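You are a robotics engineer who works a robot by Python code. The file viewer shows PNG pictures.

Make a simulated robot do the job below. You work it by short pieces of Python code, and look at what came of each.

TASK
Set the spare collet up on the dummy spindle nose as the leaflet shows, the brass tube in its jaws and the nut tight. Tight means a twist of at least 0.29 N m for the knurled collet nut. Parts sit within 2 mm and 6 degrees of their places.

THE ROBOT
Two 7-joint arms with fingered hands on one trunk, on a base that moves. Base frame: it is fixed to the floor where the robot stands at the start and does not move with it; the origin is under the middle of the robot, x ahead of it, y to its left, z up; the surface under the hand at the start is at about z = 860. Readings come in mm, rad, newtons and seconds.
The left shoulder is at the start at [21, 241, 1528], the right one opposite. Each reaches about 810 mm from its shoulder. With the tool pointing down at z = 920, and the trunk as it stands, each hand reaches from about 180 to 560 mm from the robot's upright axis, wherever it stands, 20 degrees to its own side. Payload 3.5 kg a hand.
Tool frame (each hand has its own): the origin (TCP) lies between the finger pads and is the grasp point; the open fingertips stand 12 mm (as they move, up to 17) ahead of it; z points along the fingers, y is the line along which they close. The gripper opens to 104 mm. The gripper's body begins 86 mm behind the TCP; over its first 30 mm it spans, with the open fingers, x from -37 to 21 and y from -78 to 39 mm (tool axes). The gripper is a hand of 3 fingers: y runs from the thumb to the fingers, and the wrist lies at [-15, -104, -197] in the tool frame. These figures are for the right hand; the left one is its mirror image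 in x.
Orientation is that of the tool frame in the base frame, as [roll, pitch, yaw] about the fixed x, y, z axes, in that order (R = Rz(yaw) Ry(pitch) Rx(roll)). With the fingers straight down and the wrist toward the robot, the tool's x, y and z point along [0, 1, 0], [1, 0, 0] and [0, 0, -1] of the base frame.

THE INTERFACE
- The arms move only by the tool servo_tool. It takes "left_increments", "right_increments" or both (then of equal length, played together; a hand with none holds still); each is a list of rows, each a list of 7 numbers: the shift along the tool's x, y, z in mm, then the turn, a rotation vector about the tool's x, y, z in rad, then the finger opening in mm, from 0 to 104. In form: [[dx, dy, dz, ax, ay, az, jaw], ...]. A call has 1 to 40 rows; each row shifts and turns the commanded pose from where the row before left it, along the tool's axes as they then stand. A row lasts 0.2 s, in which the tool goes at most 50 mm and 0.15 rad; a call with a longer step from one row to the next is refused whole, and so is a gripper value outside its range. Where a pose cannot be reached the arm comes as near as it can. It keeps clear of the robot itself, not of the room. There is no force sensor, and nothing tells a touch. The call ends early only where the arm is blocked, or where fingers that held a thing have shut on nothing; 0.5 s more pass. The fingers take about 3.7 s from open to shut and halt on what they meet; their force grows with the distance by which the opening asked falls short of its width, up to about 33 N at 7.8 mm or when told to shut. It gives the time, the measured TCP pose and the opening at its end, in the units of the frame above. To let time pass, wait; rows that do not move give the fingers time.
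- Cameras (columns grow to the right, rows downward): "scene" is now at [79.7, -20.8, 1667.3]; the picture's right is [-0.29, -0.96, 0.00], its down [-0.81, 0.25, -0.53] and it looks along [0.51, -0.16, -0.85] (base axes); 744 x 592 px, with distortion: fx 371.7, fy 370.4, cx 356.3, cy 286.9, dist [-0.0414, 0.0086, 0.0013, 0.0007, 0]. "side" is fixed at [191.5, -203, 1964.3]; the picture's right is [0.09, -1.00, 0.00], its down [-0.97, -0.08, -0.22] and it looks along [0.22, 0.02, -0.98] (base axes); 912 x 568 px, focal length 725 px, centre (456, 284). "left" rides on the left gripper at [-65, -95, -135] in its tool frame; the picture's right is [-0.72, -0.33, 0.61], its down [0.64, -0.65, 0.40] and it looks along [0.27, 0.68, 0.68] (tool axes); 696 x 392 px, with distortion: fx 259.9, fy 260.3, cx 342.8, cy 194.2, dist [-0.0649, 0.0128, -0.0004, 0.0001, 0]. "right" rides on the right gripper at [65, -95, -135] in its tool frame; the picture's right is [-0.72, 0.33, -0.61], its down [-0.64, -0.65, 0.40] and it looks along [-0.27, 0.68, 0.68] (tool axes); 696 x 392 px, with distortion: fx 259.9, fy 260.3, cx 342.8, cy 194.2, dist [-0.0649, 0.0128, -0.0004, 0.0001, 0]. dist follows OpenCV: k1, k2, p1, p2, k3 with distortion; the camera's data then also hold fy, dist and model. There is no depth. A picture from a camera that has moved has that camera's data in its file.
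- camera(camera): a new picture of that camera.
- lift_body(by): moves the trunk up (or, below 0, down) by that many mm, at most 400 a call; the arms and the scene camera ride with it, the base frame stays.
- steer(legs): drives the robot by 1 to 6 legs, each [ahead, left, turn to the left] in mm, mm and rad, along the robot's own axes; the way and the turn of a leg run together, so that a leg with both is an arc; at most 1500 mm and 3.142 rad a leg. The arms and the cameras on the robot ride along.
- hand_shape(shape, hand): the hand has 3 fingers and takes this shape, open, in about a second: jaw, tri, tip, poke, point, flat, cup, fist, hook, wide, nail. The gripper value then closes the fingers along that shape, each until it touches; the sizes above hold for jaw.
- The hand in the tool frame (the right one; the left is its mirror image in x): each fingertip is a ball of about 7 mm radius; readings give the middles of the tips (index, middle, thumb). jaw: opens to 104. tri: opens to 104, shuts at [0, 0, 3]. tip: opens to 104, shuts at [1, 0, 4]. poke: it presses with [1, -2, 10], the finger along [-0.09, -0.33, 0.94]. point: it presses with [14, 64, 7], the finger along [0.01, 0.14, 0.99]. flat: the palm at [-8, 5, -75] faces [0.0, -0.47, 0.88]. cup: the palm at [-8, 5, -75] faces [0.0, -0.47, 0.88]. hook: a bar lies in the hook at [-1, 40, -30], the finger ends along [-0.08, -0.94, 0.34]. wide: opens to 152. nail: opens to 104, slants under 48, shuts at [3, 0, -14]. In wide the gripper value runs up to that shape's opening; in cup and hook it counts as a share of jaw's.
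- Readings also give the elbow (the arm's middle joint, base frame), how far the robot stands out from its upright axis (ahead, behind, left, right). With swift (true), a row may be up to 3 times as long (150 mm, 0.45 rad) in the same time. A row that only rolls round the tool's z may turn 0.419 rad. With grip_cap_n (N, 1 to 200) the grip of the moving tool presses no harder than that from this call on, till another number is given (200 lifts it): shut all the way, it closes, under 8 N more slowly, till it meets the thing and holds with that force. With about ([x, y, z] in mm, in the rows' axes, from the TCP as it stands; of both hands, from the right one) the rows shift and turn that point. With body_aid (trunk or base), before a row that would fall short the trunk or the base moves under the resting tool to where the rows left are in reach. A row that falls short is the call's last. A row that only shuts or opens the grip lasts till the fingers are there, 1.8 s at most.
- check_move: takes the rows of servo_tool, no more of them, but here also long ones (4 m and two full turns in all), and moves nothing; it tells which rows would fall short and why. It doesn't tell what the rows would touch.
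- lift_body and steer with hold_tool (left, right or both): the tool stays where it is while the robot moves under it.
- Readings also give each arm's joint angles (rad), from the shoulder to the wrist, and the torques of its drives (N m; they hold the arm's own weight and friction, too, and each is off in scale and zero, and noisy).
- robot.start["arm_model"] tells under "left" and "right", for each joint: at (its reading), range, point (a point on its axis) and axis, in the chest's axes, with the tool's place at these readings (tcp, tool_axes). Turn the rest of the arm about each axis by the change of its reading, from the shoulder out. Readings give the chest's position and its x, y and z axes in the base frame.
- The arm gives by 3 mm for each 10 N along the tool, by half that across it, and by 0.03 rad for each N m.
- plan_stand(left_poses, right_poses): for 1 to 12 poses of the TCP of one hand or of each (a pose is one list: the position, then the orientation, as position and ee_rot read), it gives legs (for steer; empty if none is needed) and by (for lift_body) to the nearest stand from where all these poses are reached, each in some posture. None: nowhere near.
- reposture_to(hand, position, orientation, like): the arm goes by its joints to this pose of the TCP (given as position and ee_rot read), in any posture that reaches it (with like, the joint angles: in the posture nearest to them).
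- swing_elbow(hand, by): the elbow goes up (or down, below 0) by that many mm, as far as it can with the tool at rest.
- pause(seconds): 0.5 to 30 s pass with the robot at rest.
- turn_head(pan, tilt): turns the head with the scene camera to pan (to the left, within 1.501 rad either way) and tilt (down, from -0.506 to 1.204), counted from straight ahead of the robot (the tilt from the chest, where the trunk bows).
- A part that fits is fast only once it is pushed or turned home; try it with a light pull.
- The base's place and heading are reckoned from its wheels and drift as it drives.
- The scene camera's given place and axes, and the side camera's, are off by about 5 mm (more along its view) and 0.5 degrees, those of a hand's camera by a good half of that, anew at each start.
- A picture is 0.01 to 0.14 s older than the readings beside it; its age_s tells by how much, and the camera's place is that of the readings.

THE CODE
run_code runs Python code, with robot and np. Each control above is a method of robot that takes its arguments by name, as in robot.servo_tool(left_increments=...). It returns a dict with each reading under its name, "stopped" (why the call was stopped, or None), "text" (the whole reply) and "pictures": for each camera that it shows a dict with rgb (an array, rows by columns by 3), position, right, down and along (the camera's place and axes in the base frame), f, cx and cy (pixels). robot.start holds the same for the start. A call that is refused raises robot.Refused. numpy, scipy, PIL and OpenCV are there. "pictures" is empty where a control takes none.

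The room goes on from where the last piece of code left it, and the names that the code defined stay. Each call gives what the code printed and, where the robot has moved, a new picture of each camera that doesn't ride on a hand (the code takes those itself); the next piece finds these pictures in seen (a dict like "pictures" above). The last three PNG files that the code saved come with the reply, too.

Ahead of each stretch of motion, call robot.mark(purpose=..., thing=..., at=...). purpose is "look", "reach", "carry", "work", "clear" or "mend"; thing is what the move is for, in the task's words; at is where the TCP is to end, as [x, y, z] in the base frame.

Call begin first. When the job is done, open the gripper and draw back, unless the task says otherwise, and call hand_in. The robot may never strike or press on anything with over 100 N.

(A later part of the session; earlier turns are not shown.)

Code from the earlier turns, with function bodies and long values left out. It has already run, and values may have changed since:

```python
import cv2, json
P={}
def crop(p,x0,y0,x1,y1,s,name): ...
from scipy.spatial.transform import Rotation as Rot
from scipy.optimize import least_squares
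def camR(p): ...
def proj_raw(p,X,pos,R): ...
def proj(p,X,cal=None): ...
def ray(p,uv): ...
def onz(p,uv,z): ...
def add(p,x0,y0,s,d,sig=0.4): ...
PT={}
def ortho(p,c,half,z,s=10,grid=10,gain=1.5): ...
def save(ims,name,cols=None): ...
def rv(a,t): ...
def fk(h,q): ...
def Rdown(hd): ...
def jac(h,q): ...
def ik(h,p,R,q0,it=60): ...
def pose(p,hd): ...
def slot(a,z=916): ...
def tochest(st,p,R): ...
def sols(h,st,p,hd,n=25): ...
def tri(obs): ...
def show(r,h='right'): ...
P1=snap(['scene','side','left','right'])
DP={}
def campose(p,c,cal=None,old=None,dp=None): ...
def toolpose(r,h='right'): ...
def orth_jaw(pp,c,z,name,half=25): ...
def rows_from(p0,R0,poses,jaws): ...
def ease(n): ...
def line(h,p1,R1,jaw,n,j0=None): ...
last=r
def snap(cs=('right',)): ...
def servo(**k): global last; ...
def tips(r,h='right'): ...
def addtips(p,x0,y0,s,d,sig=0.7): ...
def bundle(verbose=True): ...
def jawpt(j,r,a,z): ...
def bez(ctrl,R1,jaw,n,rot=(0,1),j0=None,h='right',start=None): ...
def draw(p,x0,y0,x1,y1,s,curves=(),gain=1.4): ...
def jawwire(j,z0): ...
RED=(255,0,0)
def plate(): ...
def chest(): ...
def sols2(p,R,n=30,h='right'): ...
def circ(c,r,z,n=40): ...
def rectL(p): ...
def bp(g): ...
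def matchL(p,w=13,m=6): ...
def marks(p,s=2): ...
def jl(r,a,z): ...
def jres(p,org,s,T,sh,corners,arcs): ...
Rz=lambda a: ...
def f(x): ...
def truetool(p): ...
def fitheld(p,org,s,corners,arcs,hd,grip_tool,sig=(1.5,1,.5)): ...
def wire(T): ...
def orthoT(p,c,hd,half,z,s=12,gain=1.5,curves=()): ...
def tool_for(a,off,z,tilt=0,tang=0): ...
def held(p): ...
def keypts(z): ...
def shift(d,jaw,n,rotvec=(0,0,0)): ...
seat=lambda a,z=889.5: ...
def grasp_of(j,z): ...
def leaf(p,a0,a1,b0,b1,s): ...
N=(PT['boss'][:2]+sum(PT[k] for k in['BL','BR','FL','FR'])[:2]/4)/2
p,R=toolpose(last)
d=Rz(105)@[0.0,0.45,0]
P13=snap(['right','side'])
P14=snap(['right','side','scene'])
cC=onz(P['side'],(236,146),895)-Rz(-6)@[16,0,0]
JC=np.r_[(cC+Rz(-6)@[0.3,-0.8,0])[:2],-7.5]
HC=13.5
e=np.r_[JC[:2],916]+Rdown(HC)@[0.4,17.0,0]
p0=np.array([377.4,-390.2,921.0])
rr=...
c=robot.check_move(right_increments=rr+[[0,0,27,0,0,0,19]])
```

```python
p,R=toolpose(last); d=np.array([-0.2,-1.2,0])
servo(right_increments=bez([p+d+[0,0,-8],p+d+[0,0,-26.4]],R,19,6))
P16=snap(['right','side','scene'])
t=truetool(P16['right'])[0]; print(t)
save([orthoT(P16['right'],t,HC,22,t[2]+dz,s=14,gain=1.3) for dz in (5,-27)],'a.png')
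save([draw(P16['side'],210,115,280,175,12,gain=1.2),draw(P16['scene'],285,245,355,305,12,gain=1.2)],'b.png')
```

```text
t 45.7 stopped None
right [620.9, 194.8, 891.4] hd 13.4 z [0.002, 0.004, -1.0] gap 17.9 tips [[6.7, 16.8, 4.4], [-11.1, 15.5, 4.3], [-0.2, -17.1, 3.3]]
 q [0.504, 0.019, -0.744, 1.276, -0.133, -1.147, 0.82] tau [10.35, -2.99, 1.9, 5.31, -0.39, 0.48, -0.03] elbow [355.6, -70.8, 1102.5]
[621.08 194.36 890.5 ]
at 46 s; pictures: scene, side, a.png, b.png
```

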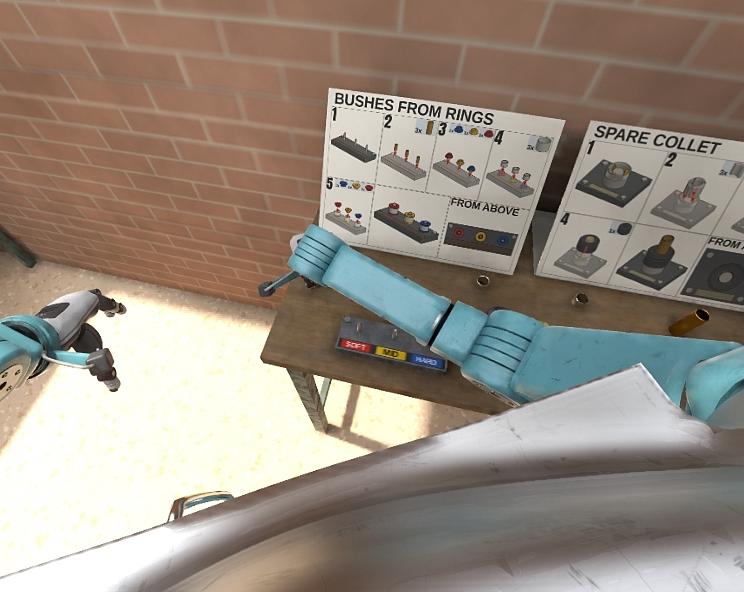

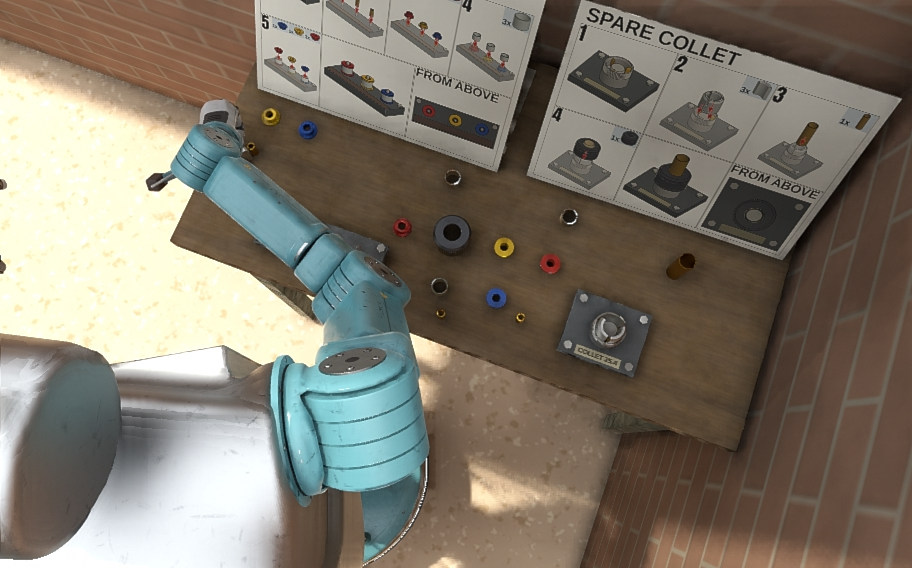

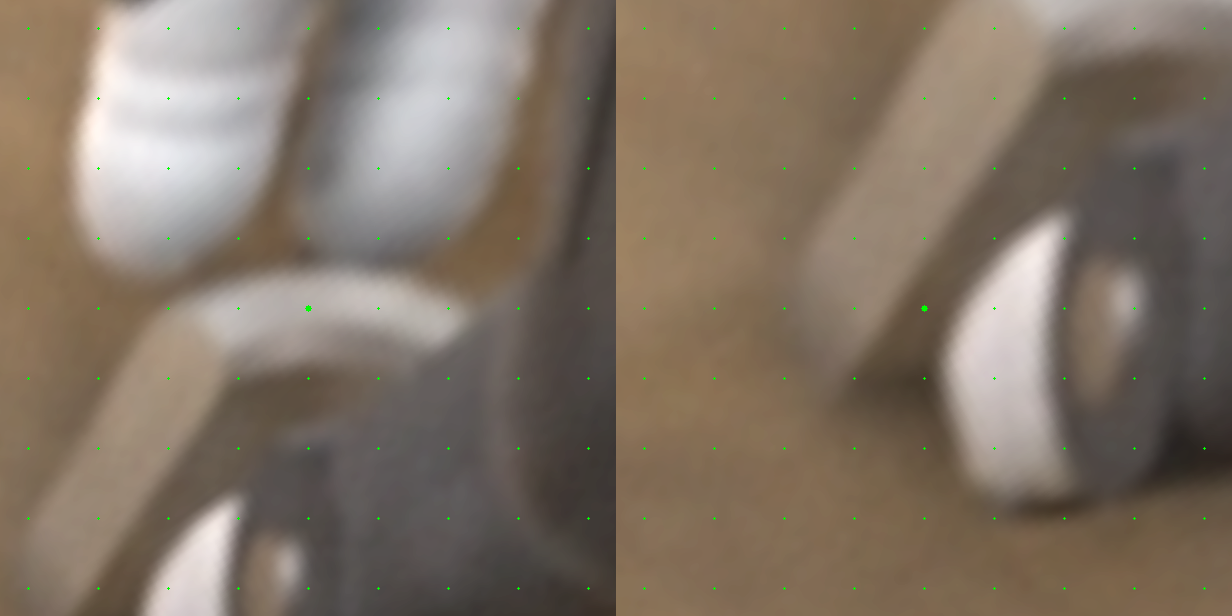

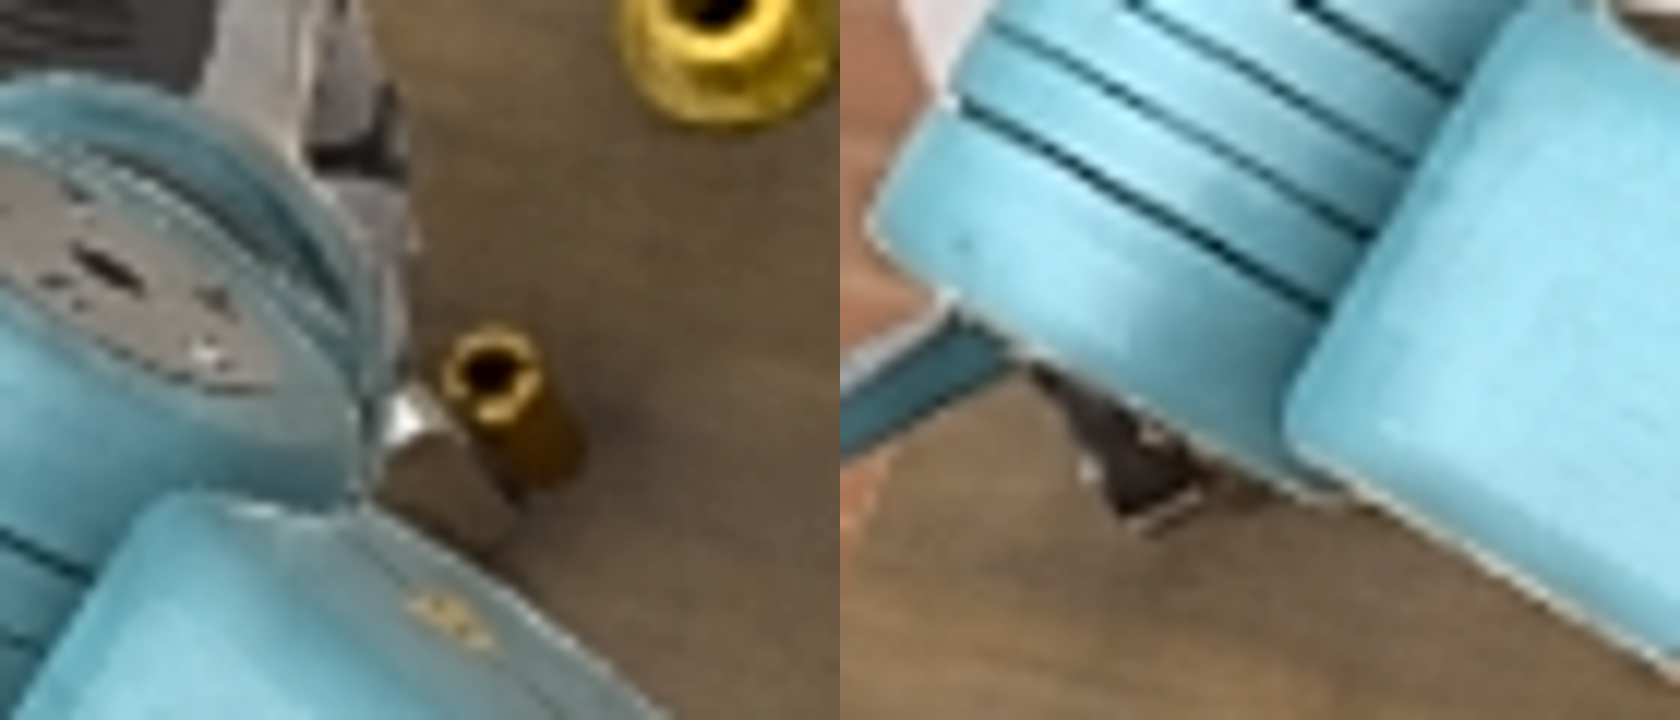

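```python
servo(right_increments=[[0,0,0,0,0,0,0],[0,0,0,0,0,0,0]],grip_cap_n=10)
P17=snap(['right','side'])
ims=[]
for dz in (5,-27):
    for p in (P16['right'],P17['right']):
        t=truetool(p)[0]; ims.append(orthoT(p,t,HC,22,t[2]+dz,s=14,gain=1.4))
print(t); save(ims,'a.png',2)
save([draw(P17['side'],210,115,280,175,10,gain=1.2)],'b.png')
```

```text
t 47.1 stopped None
right [620.9, 194.6, 891.4] hd 13.4 z [0.002, 0.004, -1.0] gap 1.6 tips [[6.1, 10.3, 3.6], [-11.7, 8.9, 4.1], [-0.4, -6.9, 2.2]]
 q [0.504, 0.019, -0.744, 1.278, -0.133, -1.147, 0.82] tau [10.82, -2.9, 2.14, 5.38, -0.36, 0.45, -0.05] elbow [355.6, -70.8, 1102.5]
[621.09 194.1  890.42]
at 47 s; pictures: scene, side, a.png, b.png
```

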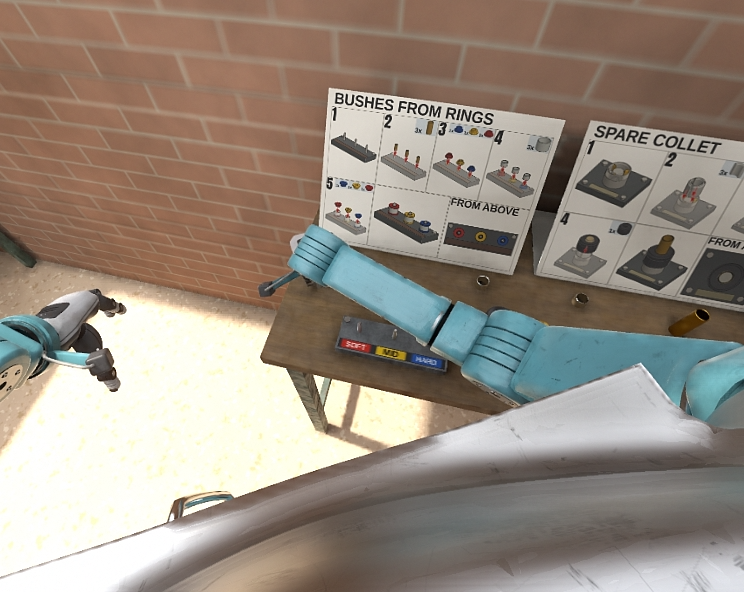

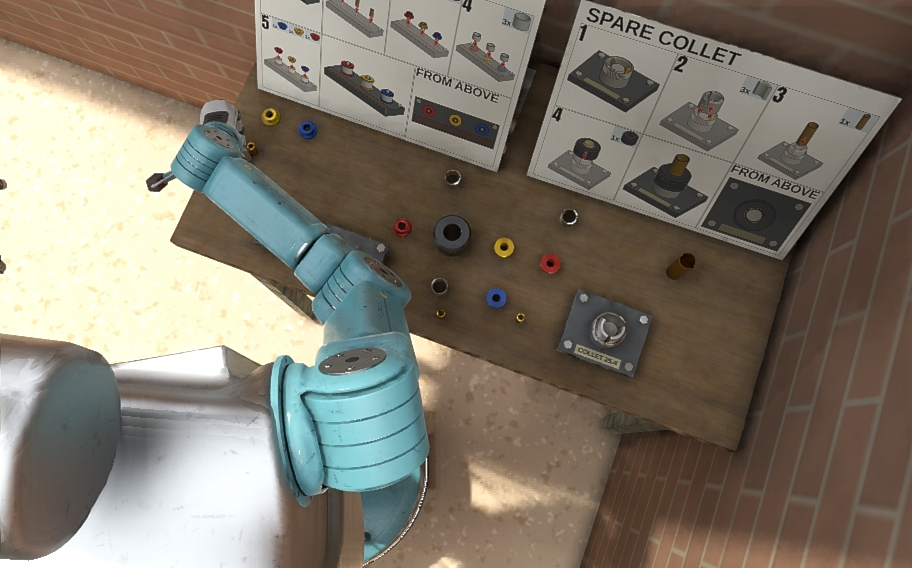

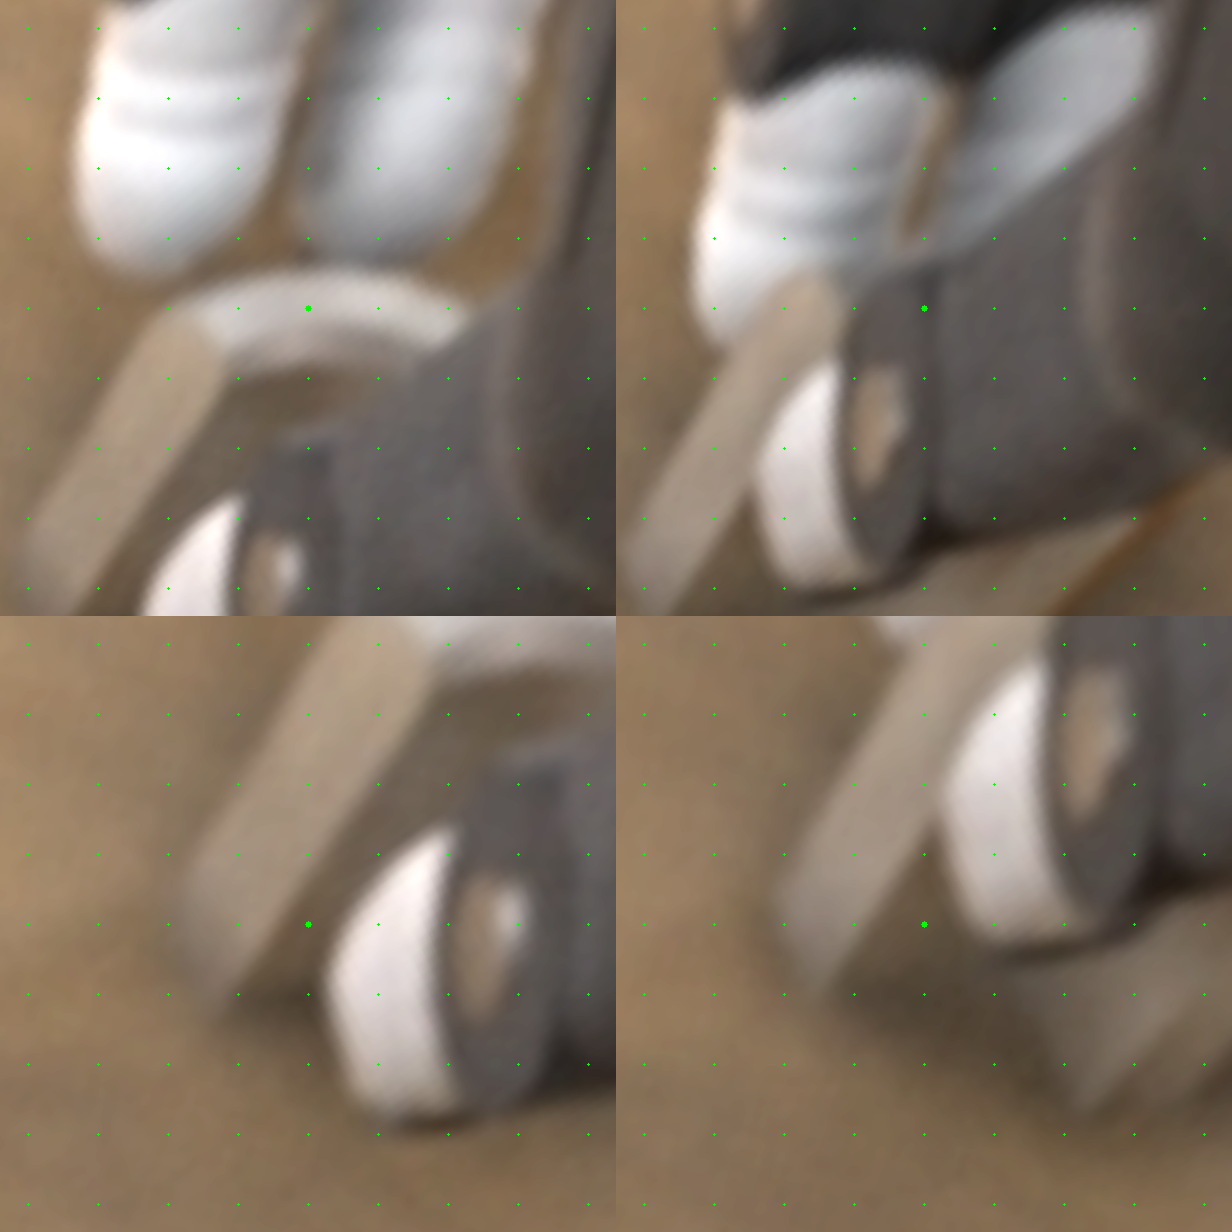

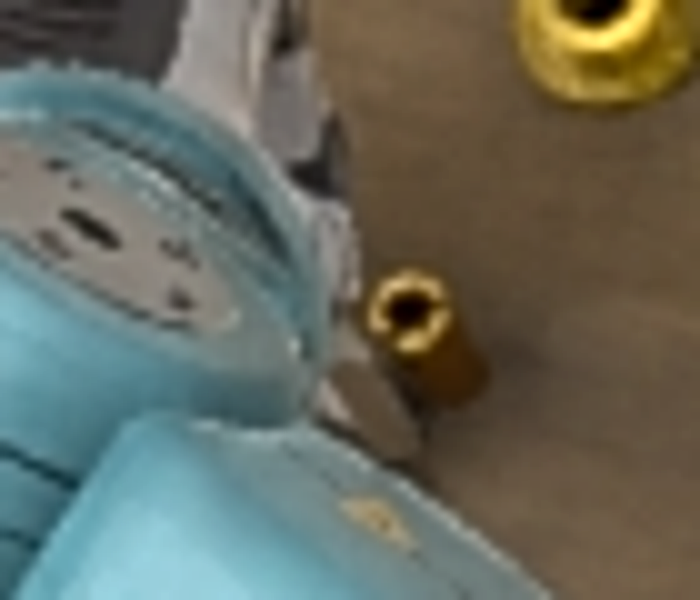

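```python
g=np.array([621,194.5,890.8]); R0=toolpose(last)[1]
Rj=Rot.from_rotvec([2.3/32,1.7/32,0]).as_matrix()@Rz(-21)
HELD=(np.array([1.2,-17.2,25.5]),Rdown(0).T@Rj)
e,Re=tool_for(-15.1,1.2,930,0.5); print(e)
rr=bez([g+[-2,3,45],g+[-2,3,60],g+[0,0,70],e+[0,0,20],e+[0,0,22],e],Re,0,24,rot=(.06,.95),start=(g,R0))
print(np.linalg.norm(np.array(rr)[:,:3],axis=1).max(),np.array(rr)[:4])
def zs(rr,p,R):
    o=[]
    for r_ in rr: p=p+R@r_[:3]; R=R@Rot.from_rotvec(r_[3:6]).as_matrix(); o.append(p)
    return np.array(o)
print(zs(rr,g,R0).round().T)
c=robot.check_move(right_increments=rr+[[0,0,38,0,0,0,0]]); print(c['text'])
```

```text
[ 399.84 -405.91  956.27]
39.726829430420175 [[  0.77  -0.27 -10.55   0.     0.     0.     0.  ]
 [ -0.07  -0.95 -14.57   0.     0.     0.     0.  ]
 [ -8.05  -5.89 -15.05  -0.    -0.     0.     0.  ]
 [-17.04 -11.33  -8.79  -0.    -0.     0.     0.  ]]
[[ 621.  620.  616.  609.  600.  590.  579.  568.  555.  542.  529.  515.  502.  488.  475.  462.  451.  440.  430.  421.  413.  407.  402.  400.]
 [ 195.  195.  186.  166.  143.  115.   86.   53.   19.  -17.  -54.  -91. -128. -165. -201. -235. -268. -298. -325. -349. -370. -388. -401. -406.]
 [ 901.  916.  931.  940.  945.  949.  953.  956.  958.  961.  963.  964.  966.  967.  968.  969.  970.  970.  970.  970.  969.  968.  965.  956.]]
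every row is in reach
right fingertips at the last pose, as now bent (base frame): [[411.0, -402.0, 917.0], [412.0, -419.0, 918.0], [395.0, -409.0, 917.0]]
at 47 s; pictures: scene, side
```

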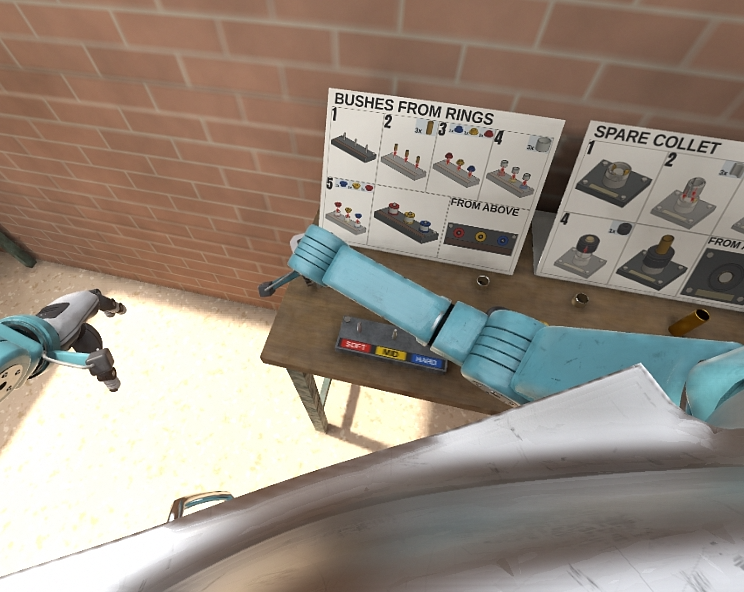

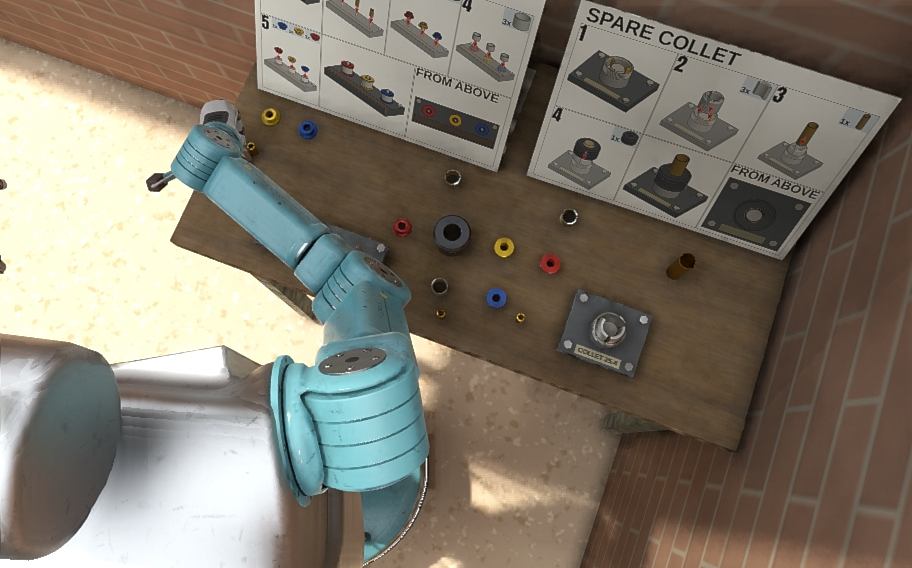

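```python
rr=bez([g+[-2,3,55],g+[-2,3,75],g+[-2,3,85],g+[0,0,90],e+[0,0,20],e+[0,0,22],e],Re,0,25,rot=(.06,.95),start=(g,R0))
print(zs(rr,g,R0).round().T[:,:7])
robot.mark(purpose='carry',thing='collet jaw',at=(e-[0,0,36.5]).tolist())
servo(right_increments=rr)
P18=snap(['right','side','scene'])
save(marks(P18['right']),'a.png')
J=held(P18['right']); print(truetool(P18['right'])[0],J[0])
save([draw(P18['right'],245,205,355,325,7,c) for c in ([],[(wire(J),RED)])],'b.png')
save([draw(P18['scene'],640,340,720,410,10,c) for c in ([],[(wire(J),RED)])]+[draw(P18['side'],575,290,655,360,10,c) for c in ([],[(wire(J),RED)])],'c.png',2)
```

```text
[[621. 620. 619. 616. 609. 599. 589.]
 [195. 196. 196. 188. 167. 141. 112.]
 [901. 915. 934. 953. 963. 968. 970.]]
t 52.6 stopped None
right [400.7, -406.4, 958.2] hd 5.9 z [0.048, -0.063, -0.997] gap 0.4 tips [[6.0, 9.0, 3.9], [-10.4, 8.3, 4.5], [-0.2, -8.6, 3.1]]
 q [-1.079, 0.473, 0.883, 1.958, 1.26, -0.672, -0.503] tau [-5.14, 4.94, 5.47, 2.89, 0.12, 0.67, 0.0] elbow [33.0, -334.5, 1230.2]
[ 400.44 -405.72  957.06] [ 384.47 -407.89  930.84]
at 53 s; pictures: scene, side, a.png, b.png, c.png
```

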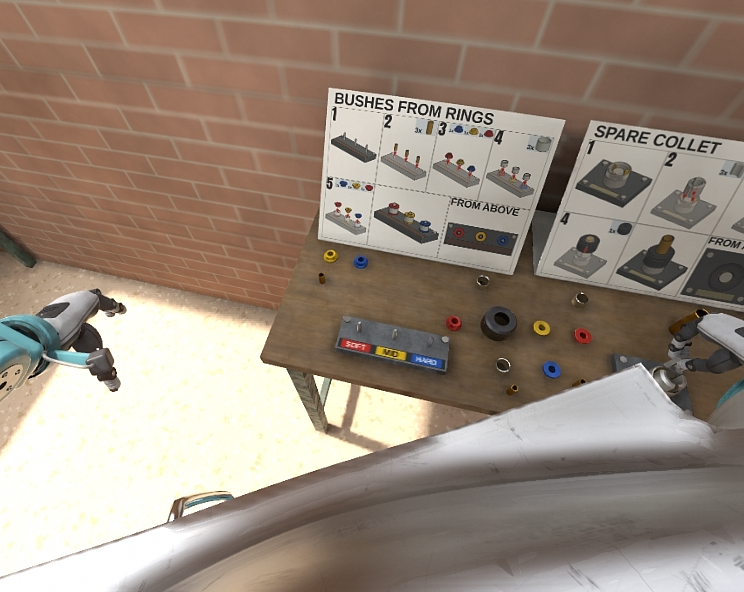

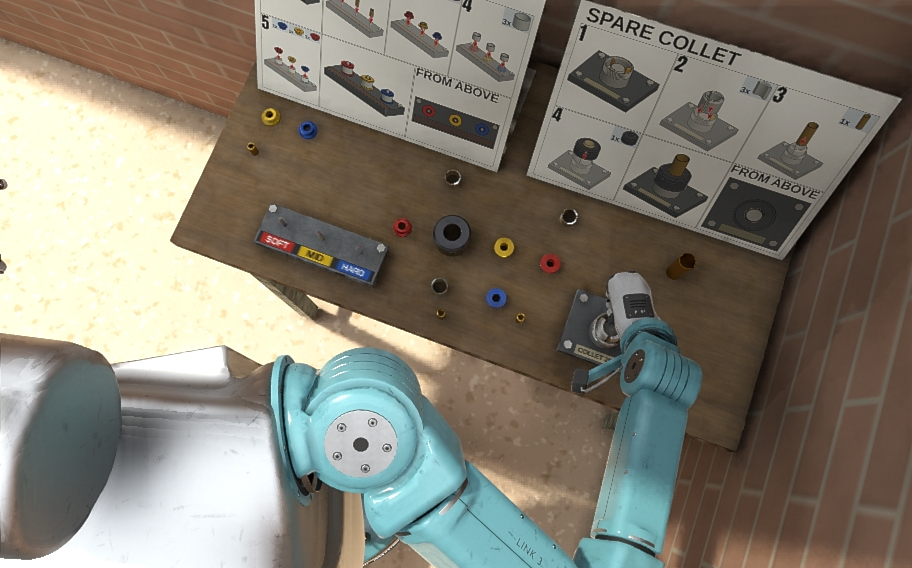

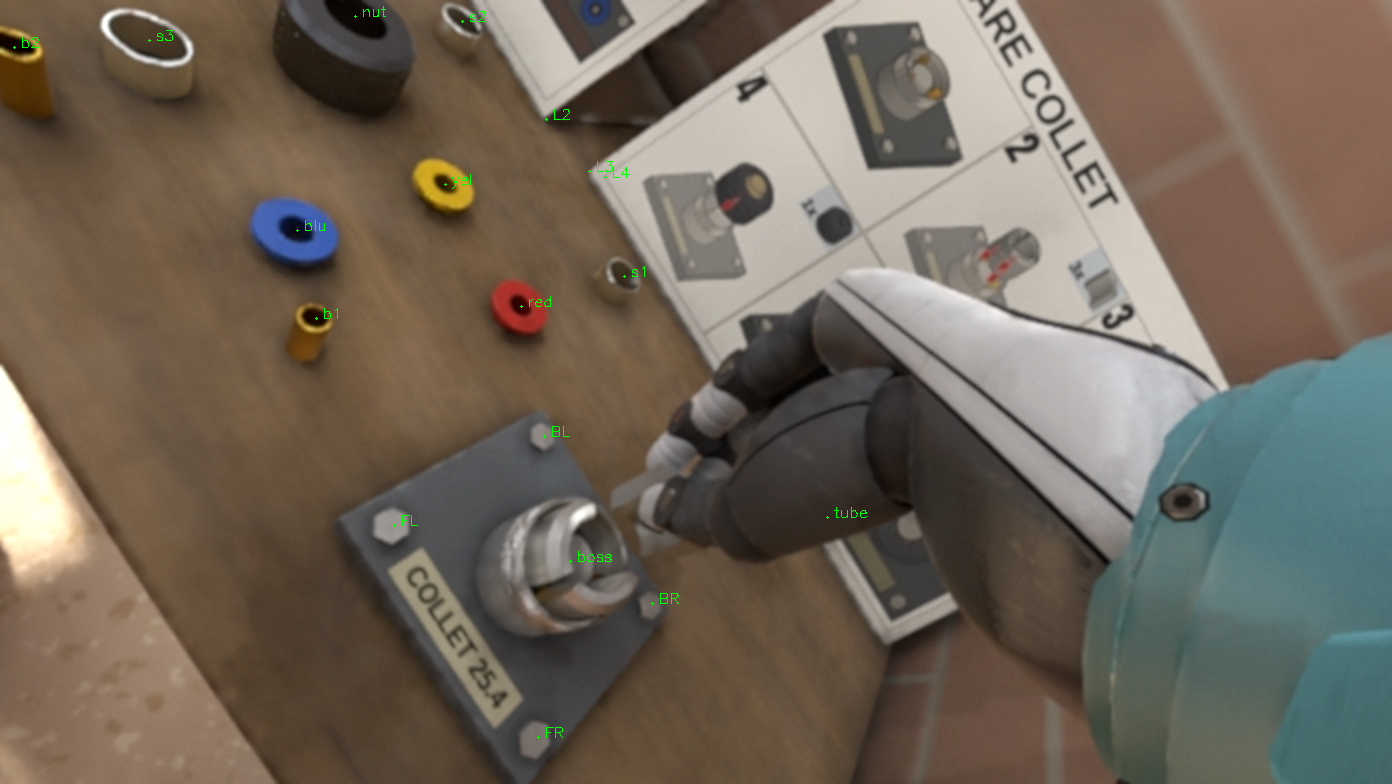

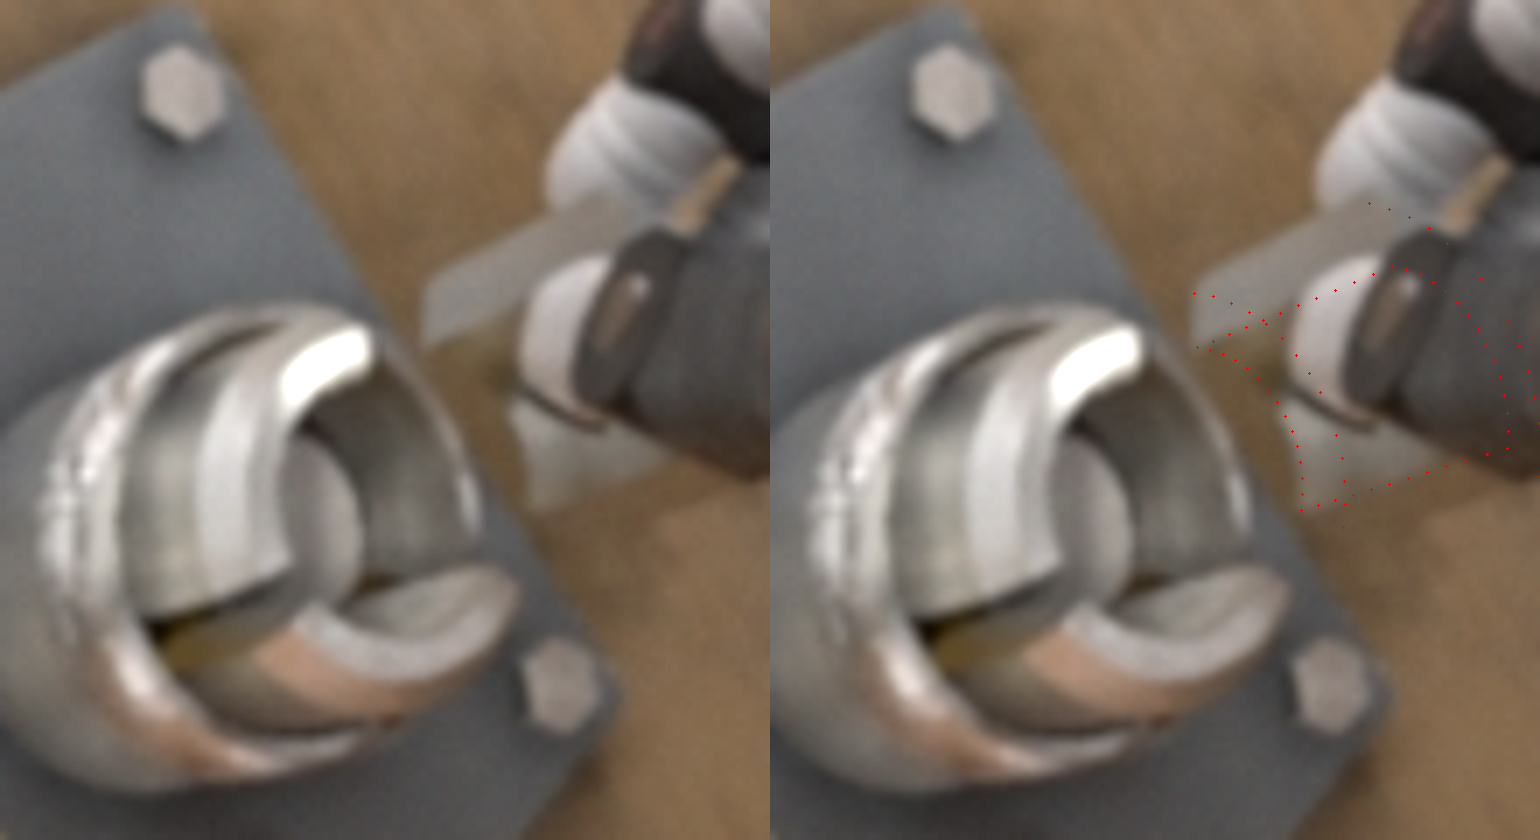

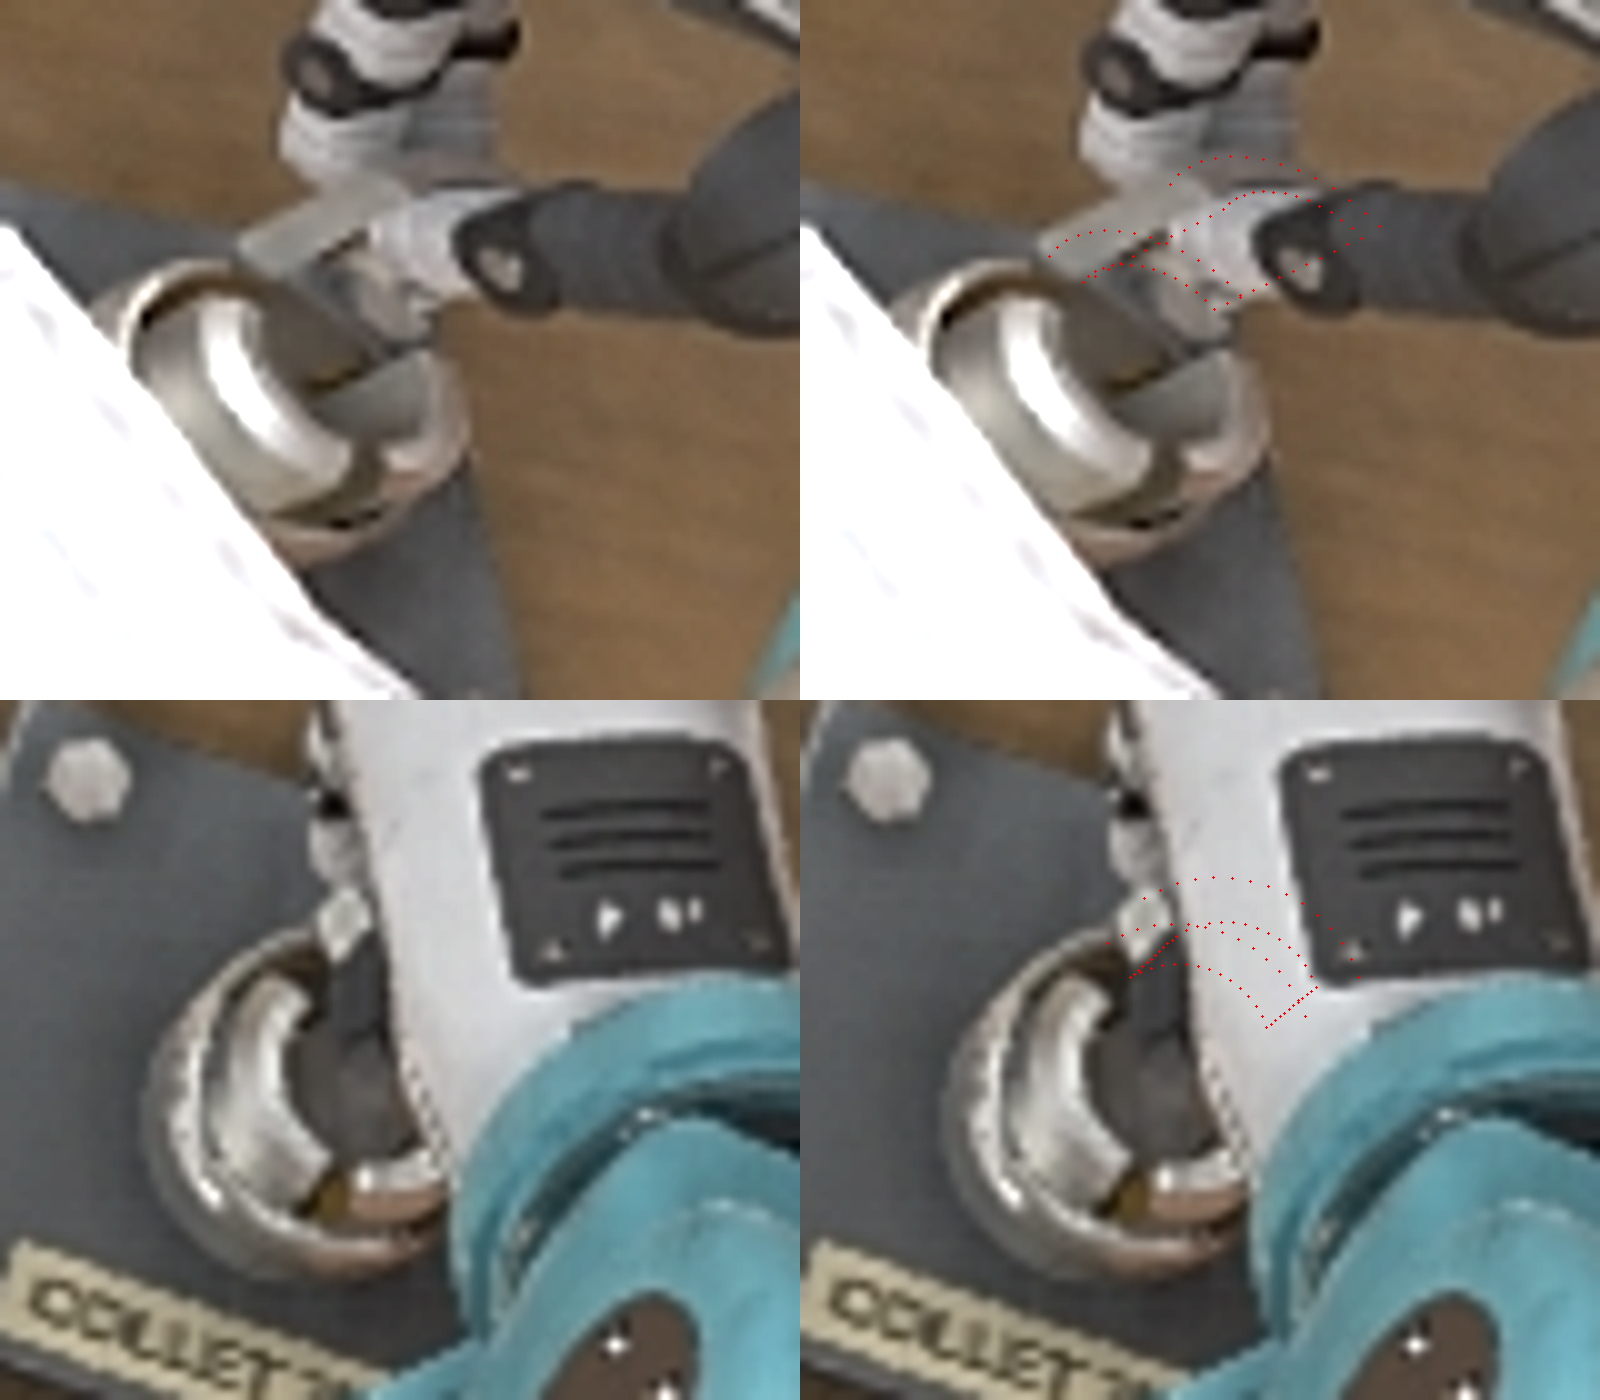

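```python
add(P18['right'],0,0,2,dict(FL=(392,526),FR=(535,740),blu=(295,228),b1=(314,317),red=(519,305),yel=(444,182.5),s1=(624,275),s3=(147,37)),0.5)
add(P18['right'],245,205,7,dict(BL=(183,92),BR=(562,684)),0.3)
bundle(['boss','yel','tube','nut','L3']); plate(); N=(PT['boss'][:2]+sum(PT[k] for k in['BL','BR','FL','FR'])[:2]/4)/2; ZB=PT['boss'][2]
print(truetool(P18['right'])[0])
J=held(P18['right']); print(J[0],Rz(-15)[:2,:2].T@(J[0][:2]-N))
uvp=lambda x0,y0,s,X,Y:(x0+X/s-.5,y0+Y/s-.5)
X=tri([(P18['right'],uvp(245,205,7,425,349)),(P18['side'],uvp(575,290,10,335,268))]); print('inner left',X,Rz(-15).T@(X-np.r_[N,0]))
X=tri([(P18['right'],uvp(245,205,7,424,283)),(P18['side'],uvp(575,290,10,314,220))]); print('outer left',X,Rz(-15).T@(X-np.r_[N,0]))
save([orthoT(p,N,-15,28,z,s=10,gain=1.4,curves=[(keypts(z),(0,255,255)),(circ(N,12.9,z),RED)]) for z in (925,J[0][2]) for p in P18.values()],'a.png',3)
```

```text
rms 0.48871962710960676 worst [((2, 'red2'), np.float64(3.4)), ((-3, 'BR'), np.float64(2.8)), ((3, 'red'), np.float64(2.2)), ((3, 's1'), np.float64(2.0))] old [ 0.59 -0.02] 0.31229089216492373
scene [-7.7   3.27 -2.18] [-0.05 -0.07  0.13] [1.17 1.66 1.31]
side [-0.51 -0.58  0.99] [ 0.05 -0.28 -0.4 ] [1.99 2.47 1.64]
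left [-2.77  4.11 -3.29] [0.07 0.09 0.16] [1.18 1.21 1.04]
right [-1.42 -0.88 -4.39] [-0.29 -0.11  0.2 ] [0.57 0.46 0.63]
L3 [ 627.21 -270.66  865.34] [0.62 0.45 1.  ]
boss [ 382.58 -407.74  903.24] [0.31 0.28 0.88]
nut [ 511.57 -162.05  896.22] [0.51 0.39 1.18]
tube [ 490.19 -512.85  929.28] [0.38 0.73 1.1 ]
yel [ 502.51 -244.12  873.21] [0.39 0.34 0.9 ]
plate [ 382.65 -407.76  878.88] 75.89261450025974 95.90076255380026 -15.129090487417796 -15.147973831767544
[ 400.94 -406.08  956.95]
[ 384.98 -408.3   930.72] [2.43 0.08]
inner left [ 396.38 -401.06  928.51] [ 11.56  10.03 928.51]
outer left [ 403.66 -397.84  926.45] [ 17.77  15.01 926.45]
at 53 s; pictures: a.png
```

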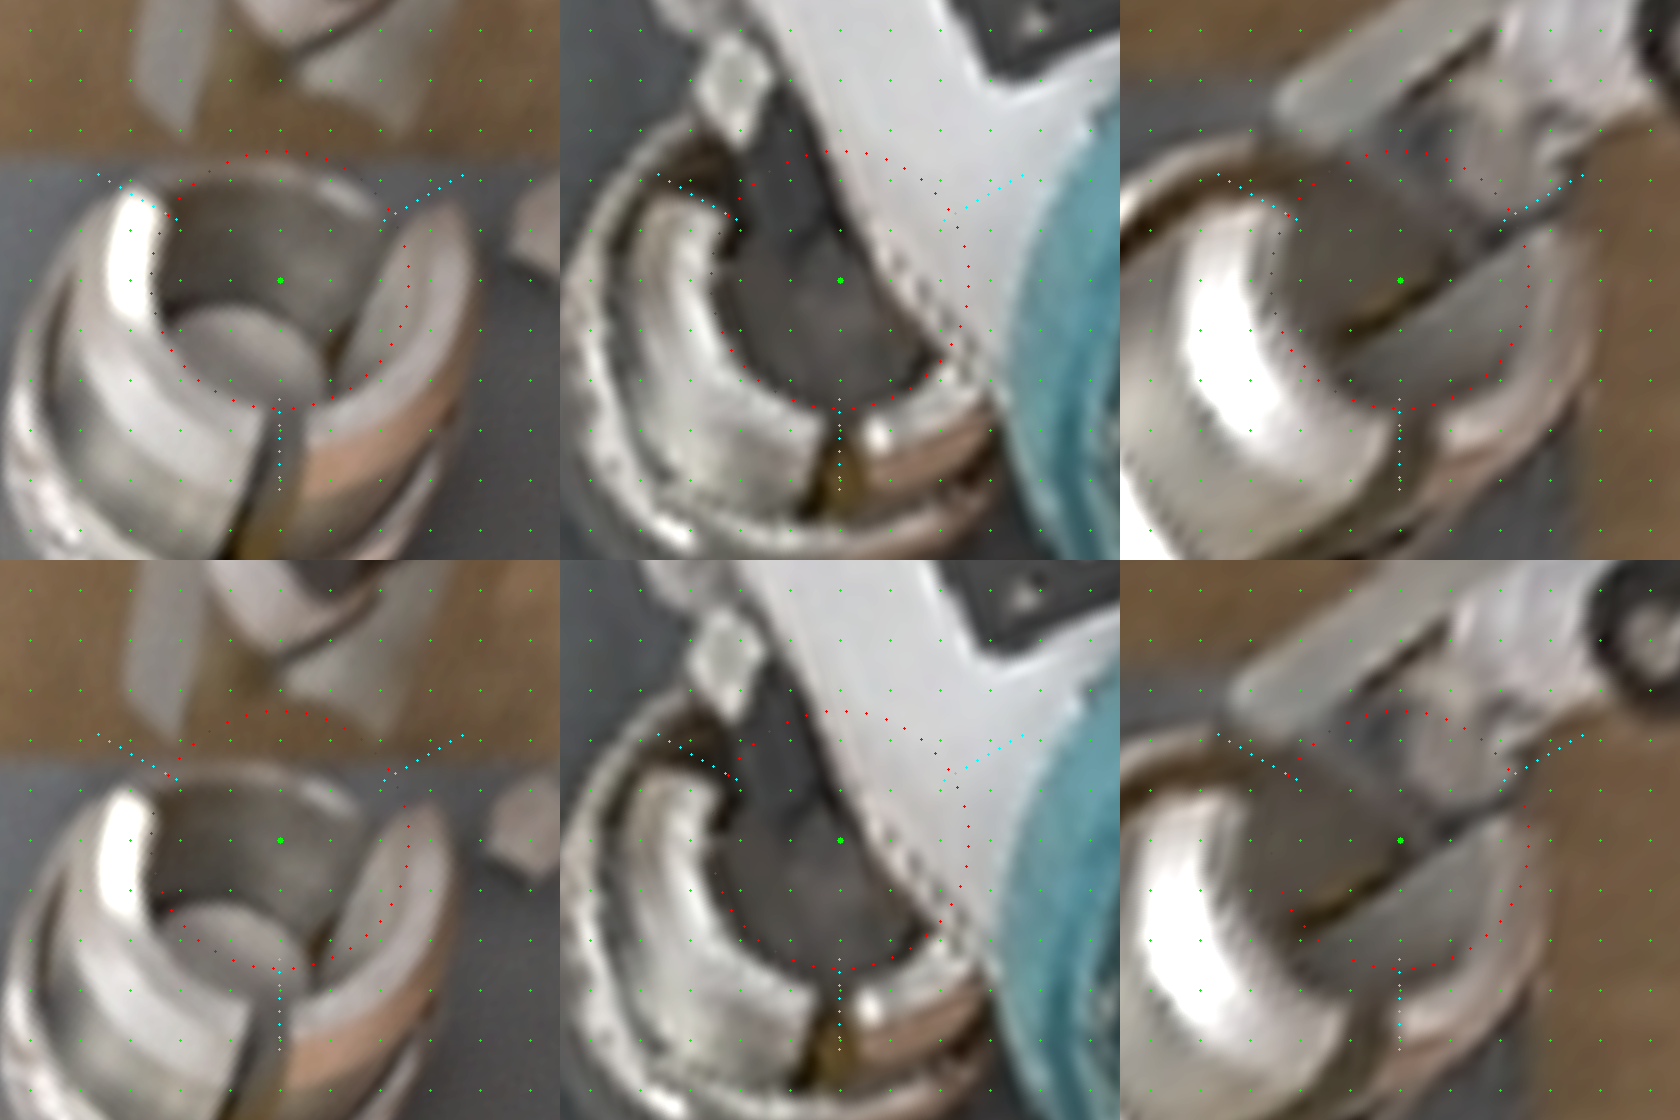

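```python
p,R=toolpose(last); d=Rz(-15)@[-1.8,0,0]
servo(right_increments=bez([p+d*.5+[0,0,-7],p+d+[0,0,-13],p+d+[0,0,-20]],R,0,6))
P19=snap(['right','side','scene'])
def bolts(p,ref=None,verbose=True):
    # refine the picture's position on the plate (label and bolts) against the reference view
    ref=ref or P18['right']; out=[]
    feats={k:PT[k] for k in('FL','FR','BL','BR')}
    for k,c in feats.items():
        uv=proj(p,c)[0]
        if not(12<uv[0]<p['rgb'].shape[1]-12 and 12<uv[1]<p['rgb'].shape[0]-12): continue
        s=6; half=10; n=2*half*s; jj,ii=np.meshgrid(np.arange(n),np.arange(n)); X=np.c_[(c[0]+half-(ii+.5)/s).ravel(),(c[1]+half-(jj+.5)/s).ravel(),np.full(n*n,c[2])]
        m=proj(p,X).astype(np.float32); g=cv2.remap(p['rgb'][...,0].astype(np.float32),m[:,0].reshape(n,n),m[:,1].reshape(n,n),cv2.INTER_CUBIC)
        rr_=np.hypot(ii-n/2+.5,jj-n/2+.5)/s; hi=np.median(g[rr_<3]); lo=np.median(g[(rr_>8)&(rr_<9.5)])
        nl,lab=cv2.connectedComponents((g>(hi+lo)/2).astype(np.uint8)); mk=lab==lab[n//2,n//2]; area=mk.sum()/s/s
        cc=X[mk.ravel()].mean(0)
        if verbose: print(k,round(area),(cc-c)[:2])
        if hi-lo>20 and 75<area<125: out.append((c,proj(p,cc)[0]))
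    if not out: return
    f=lambda x:np.r_[np.concatenate([(proj_raw(p,c,*campose(p,p['name'],dp=x))[0]-uv)/.35 for c,uv in out]),x/[.6,.6,.6,.0015,.0015,.0015]]
    DP[p['id']]=least_squares(f,np.zeros(6),x_scale='jac').x
bolts(P19['right'])
print(truetool(P19['right'])[0])
J=held(P19['right']); print(J[0],Rz(-15)[:2,:2].T@(J[0][:2]-N))
save([orthoT(p,N,-15,28,z,s=10,gain=1.4,curves=[(keypts(z),(0,255,255)),(circ(N,12.9,z),RED)]) for z in (925,J[0][2]-.7) for p in P19.values()],'a.png',3)
```

```text
t 54.1 stopped None
right [399.2, -404.8, 937.5] hd 5.9 z [0.048, -0.067, -0.997] gap 1.0 tips [[6.0, 9.0, 3.9], [-10.4, 8.3, 4.5], [-1.1, -7.9, 3.1]]
 q [-0.89, 0.347, 0.916, 1.911, 1.201, -0.827, -0.642] tau [-4.83, 5.16, 5.19, 3.41, 0.17, 0.51, -0.06] elbow [38.1, -298.8, 1182.4]
FL 112 [-1.14  1.36]
FR 109 [-1.12  1.63]
BL 109 [-1.    1.62]
BR 100 [-1.3   1.19]
[ 399.59 -405.12  937.13]
[ 383.62 -407.4   910.91] [0.87 0.6 ]
at 54 s; pictures: scene, side, a.png
```

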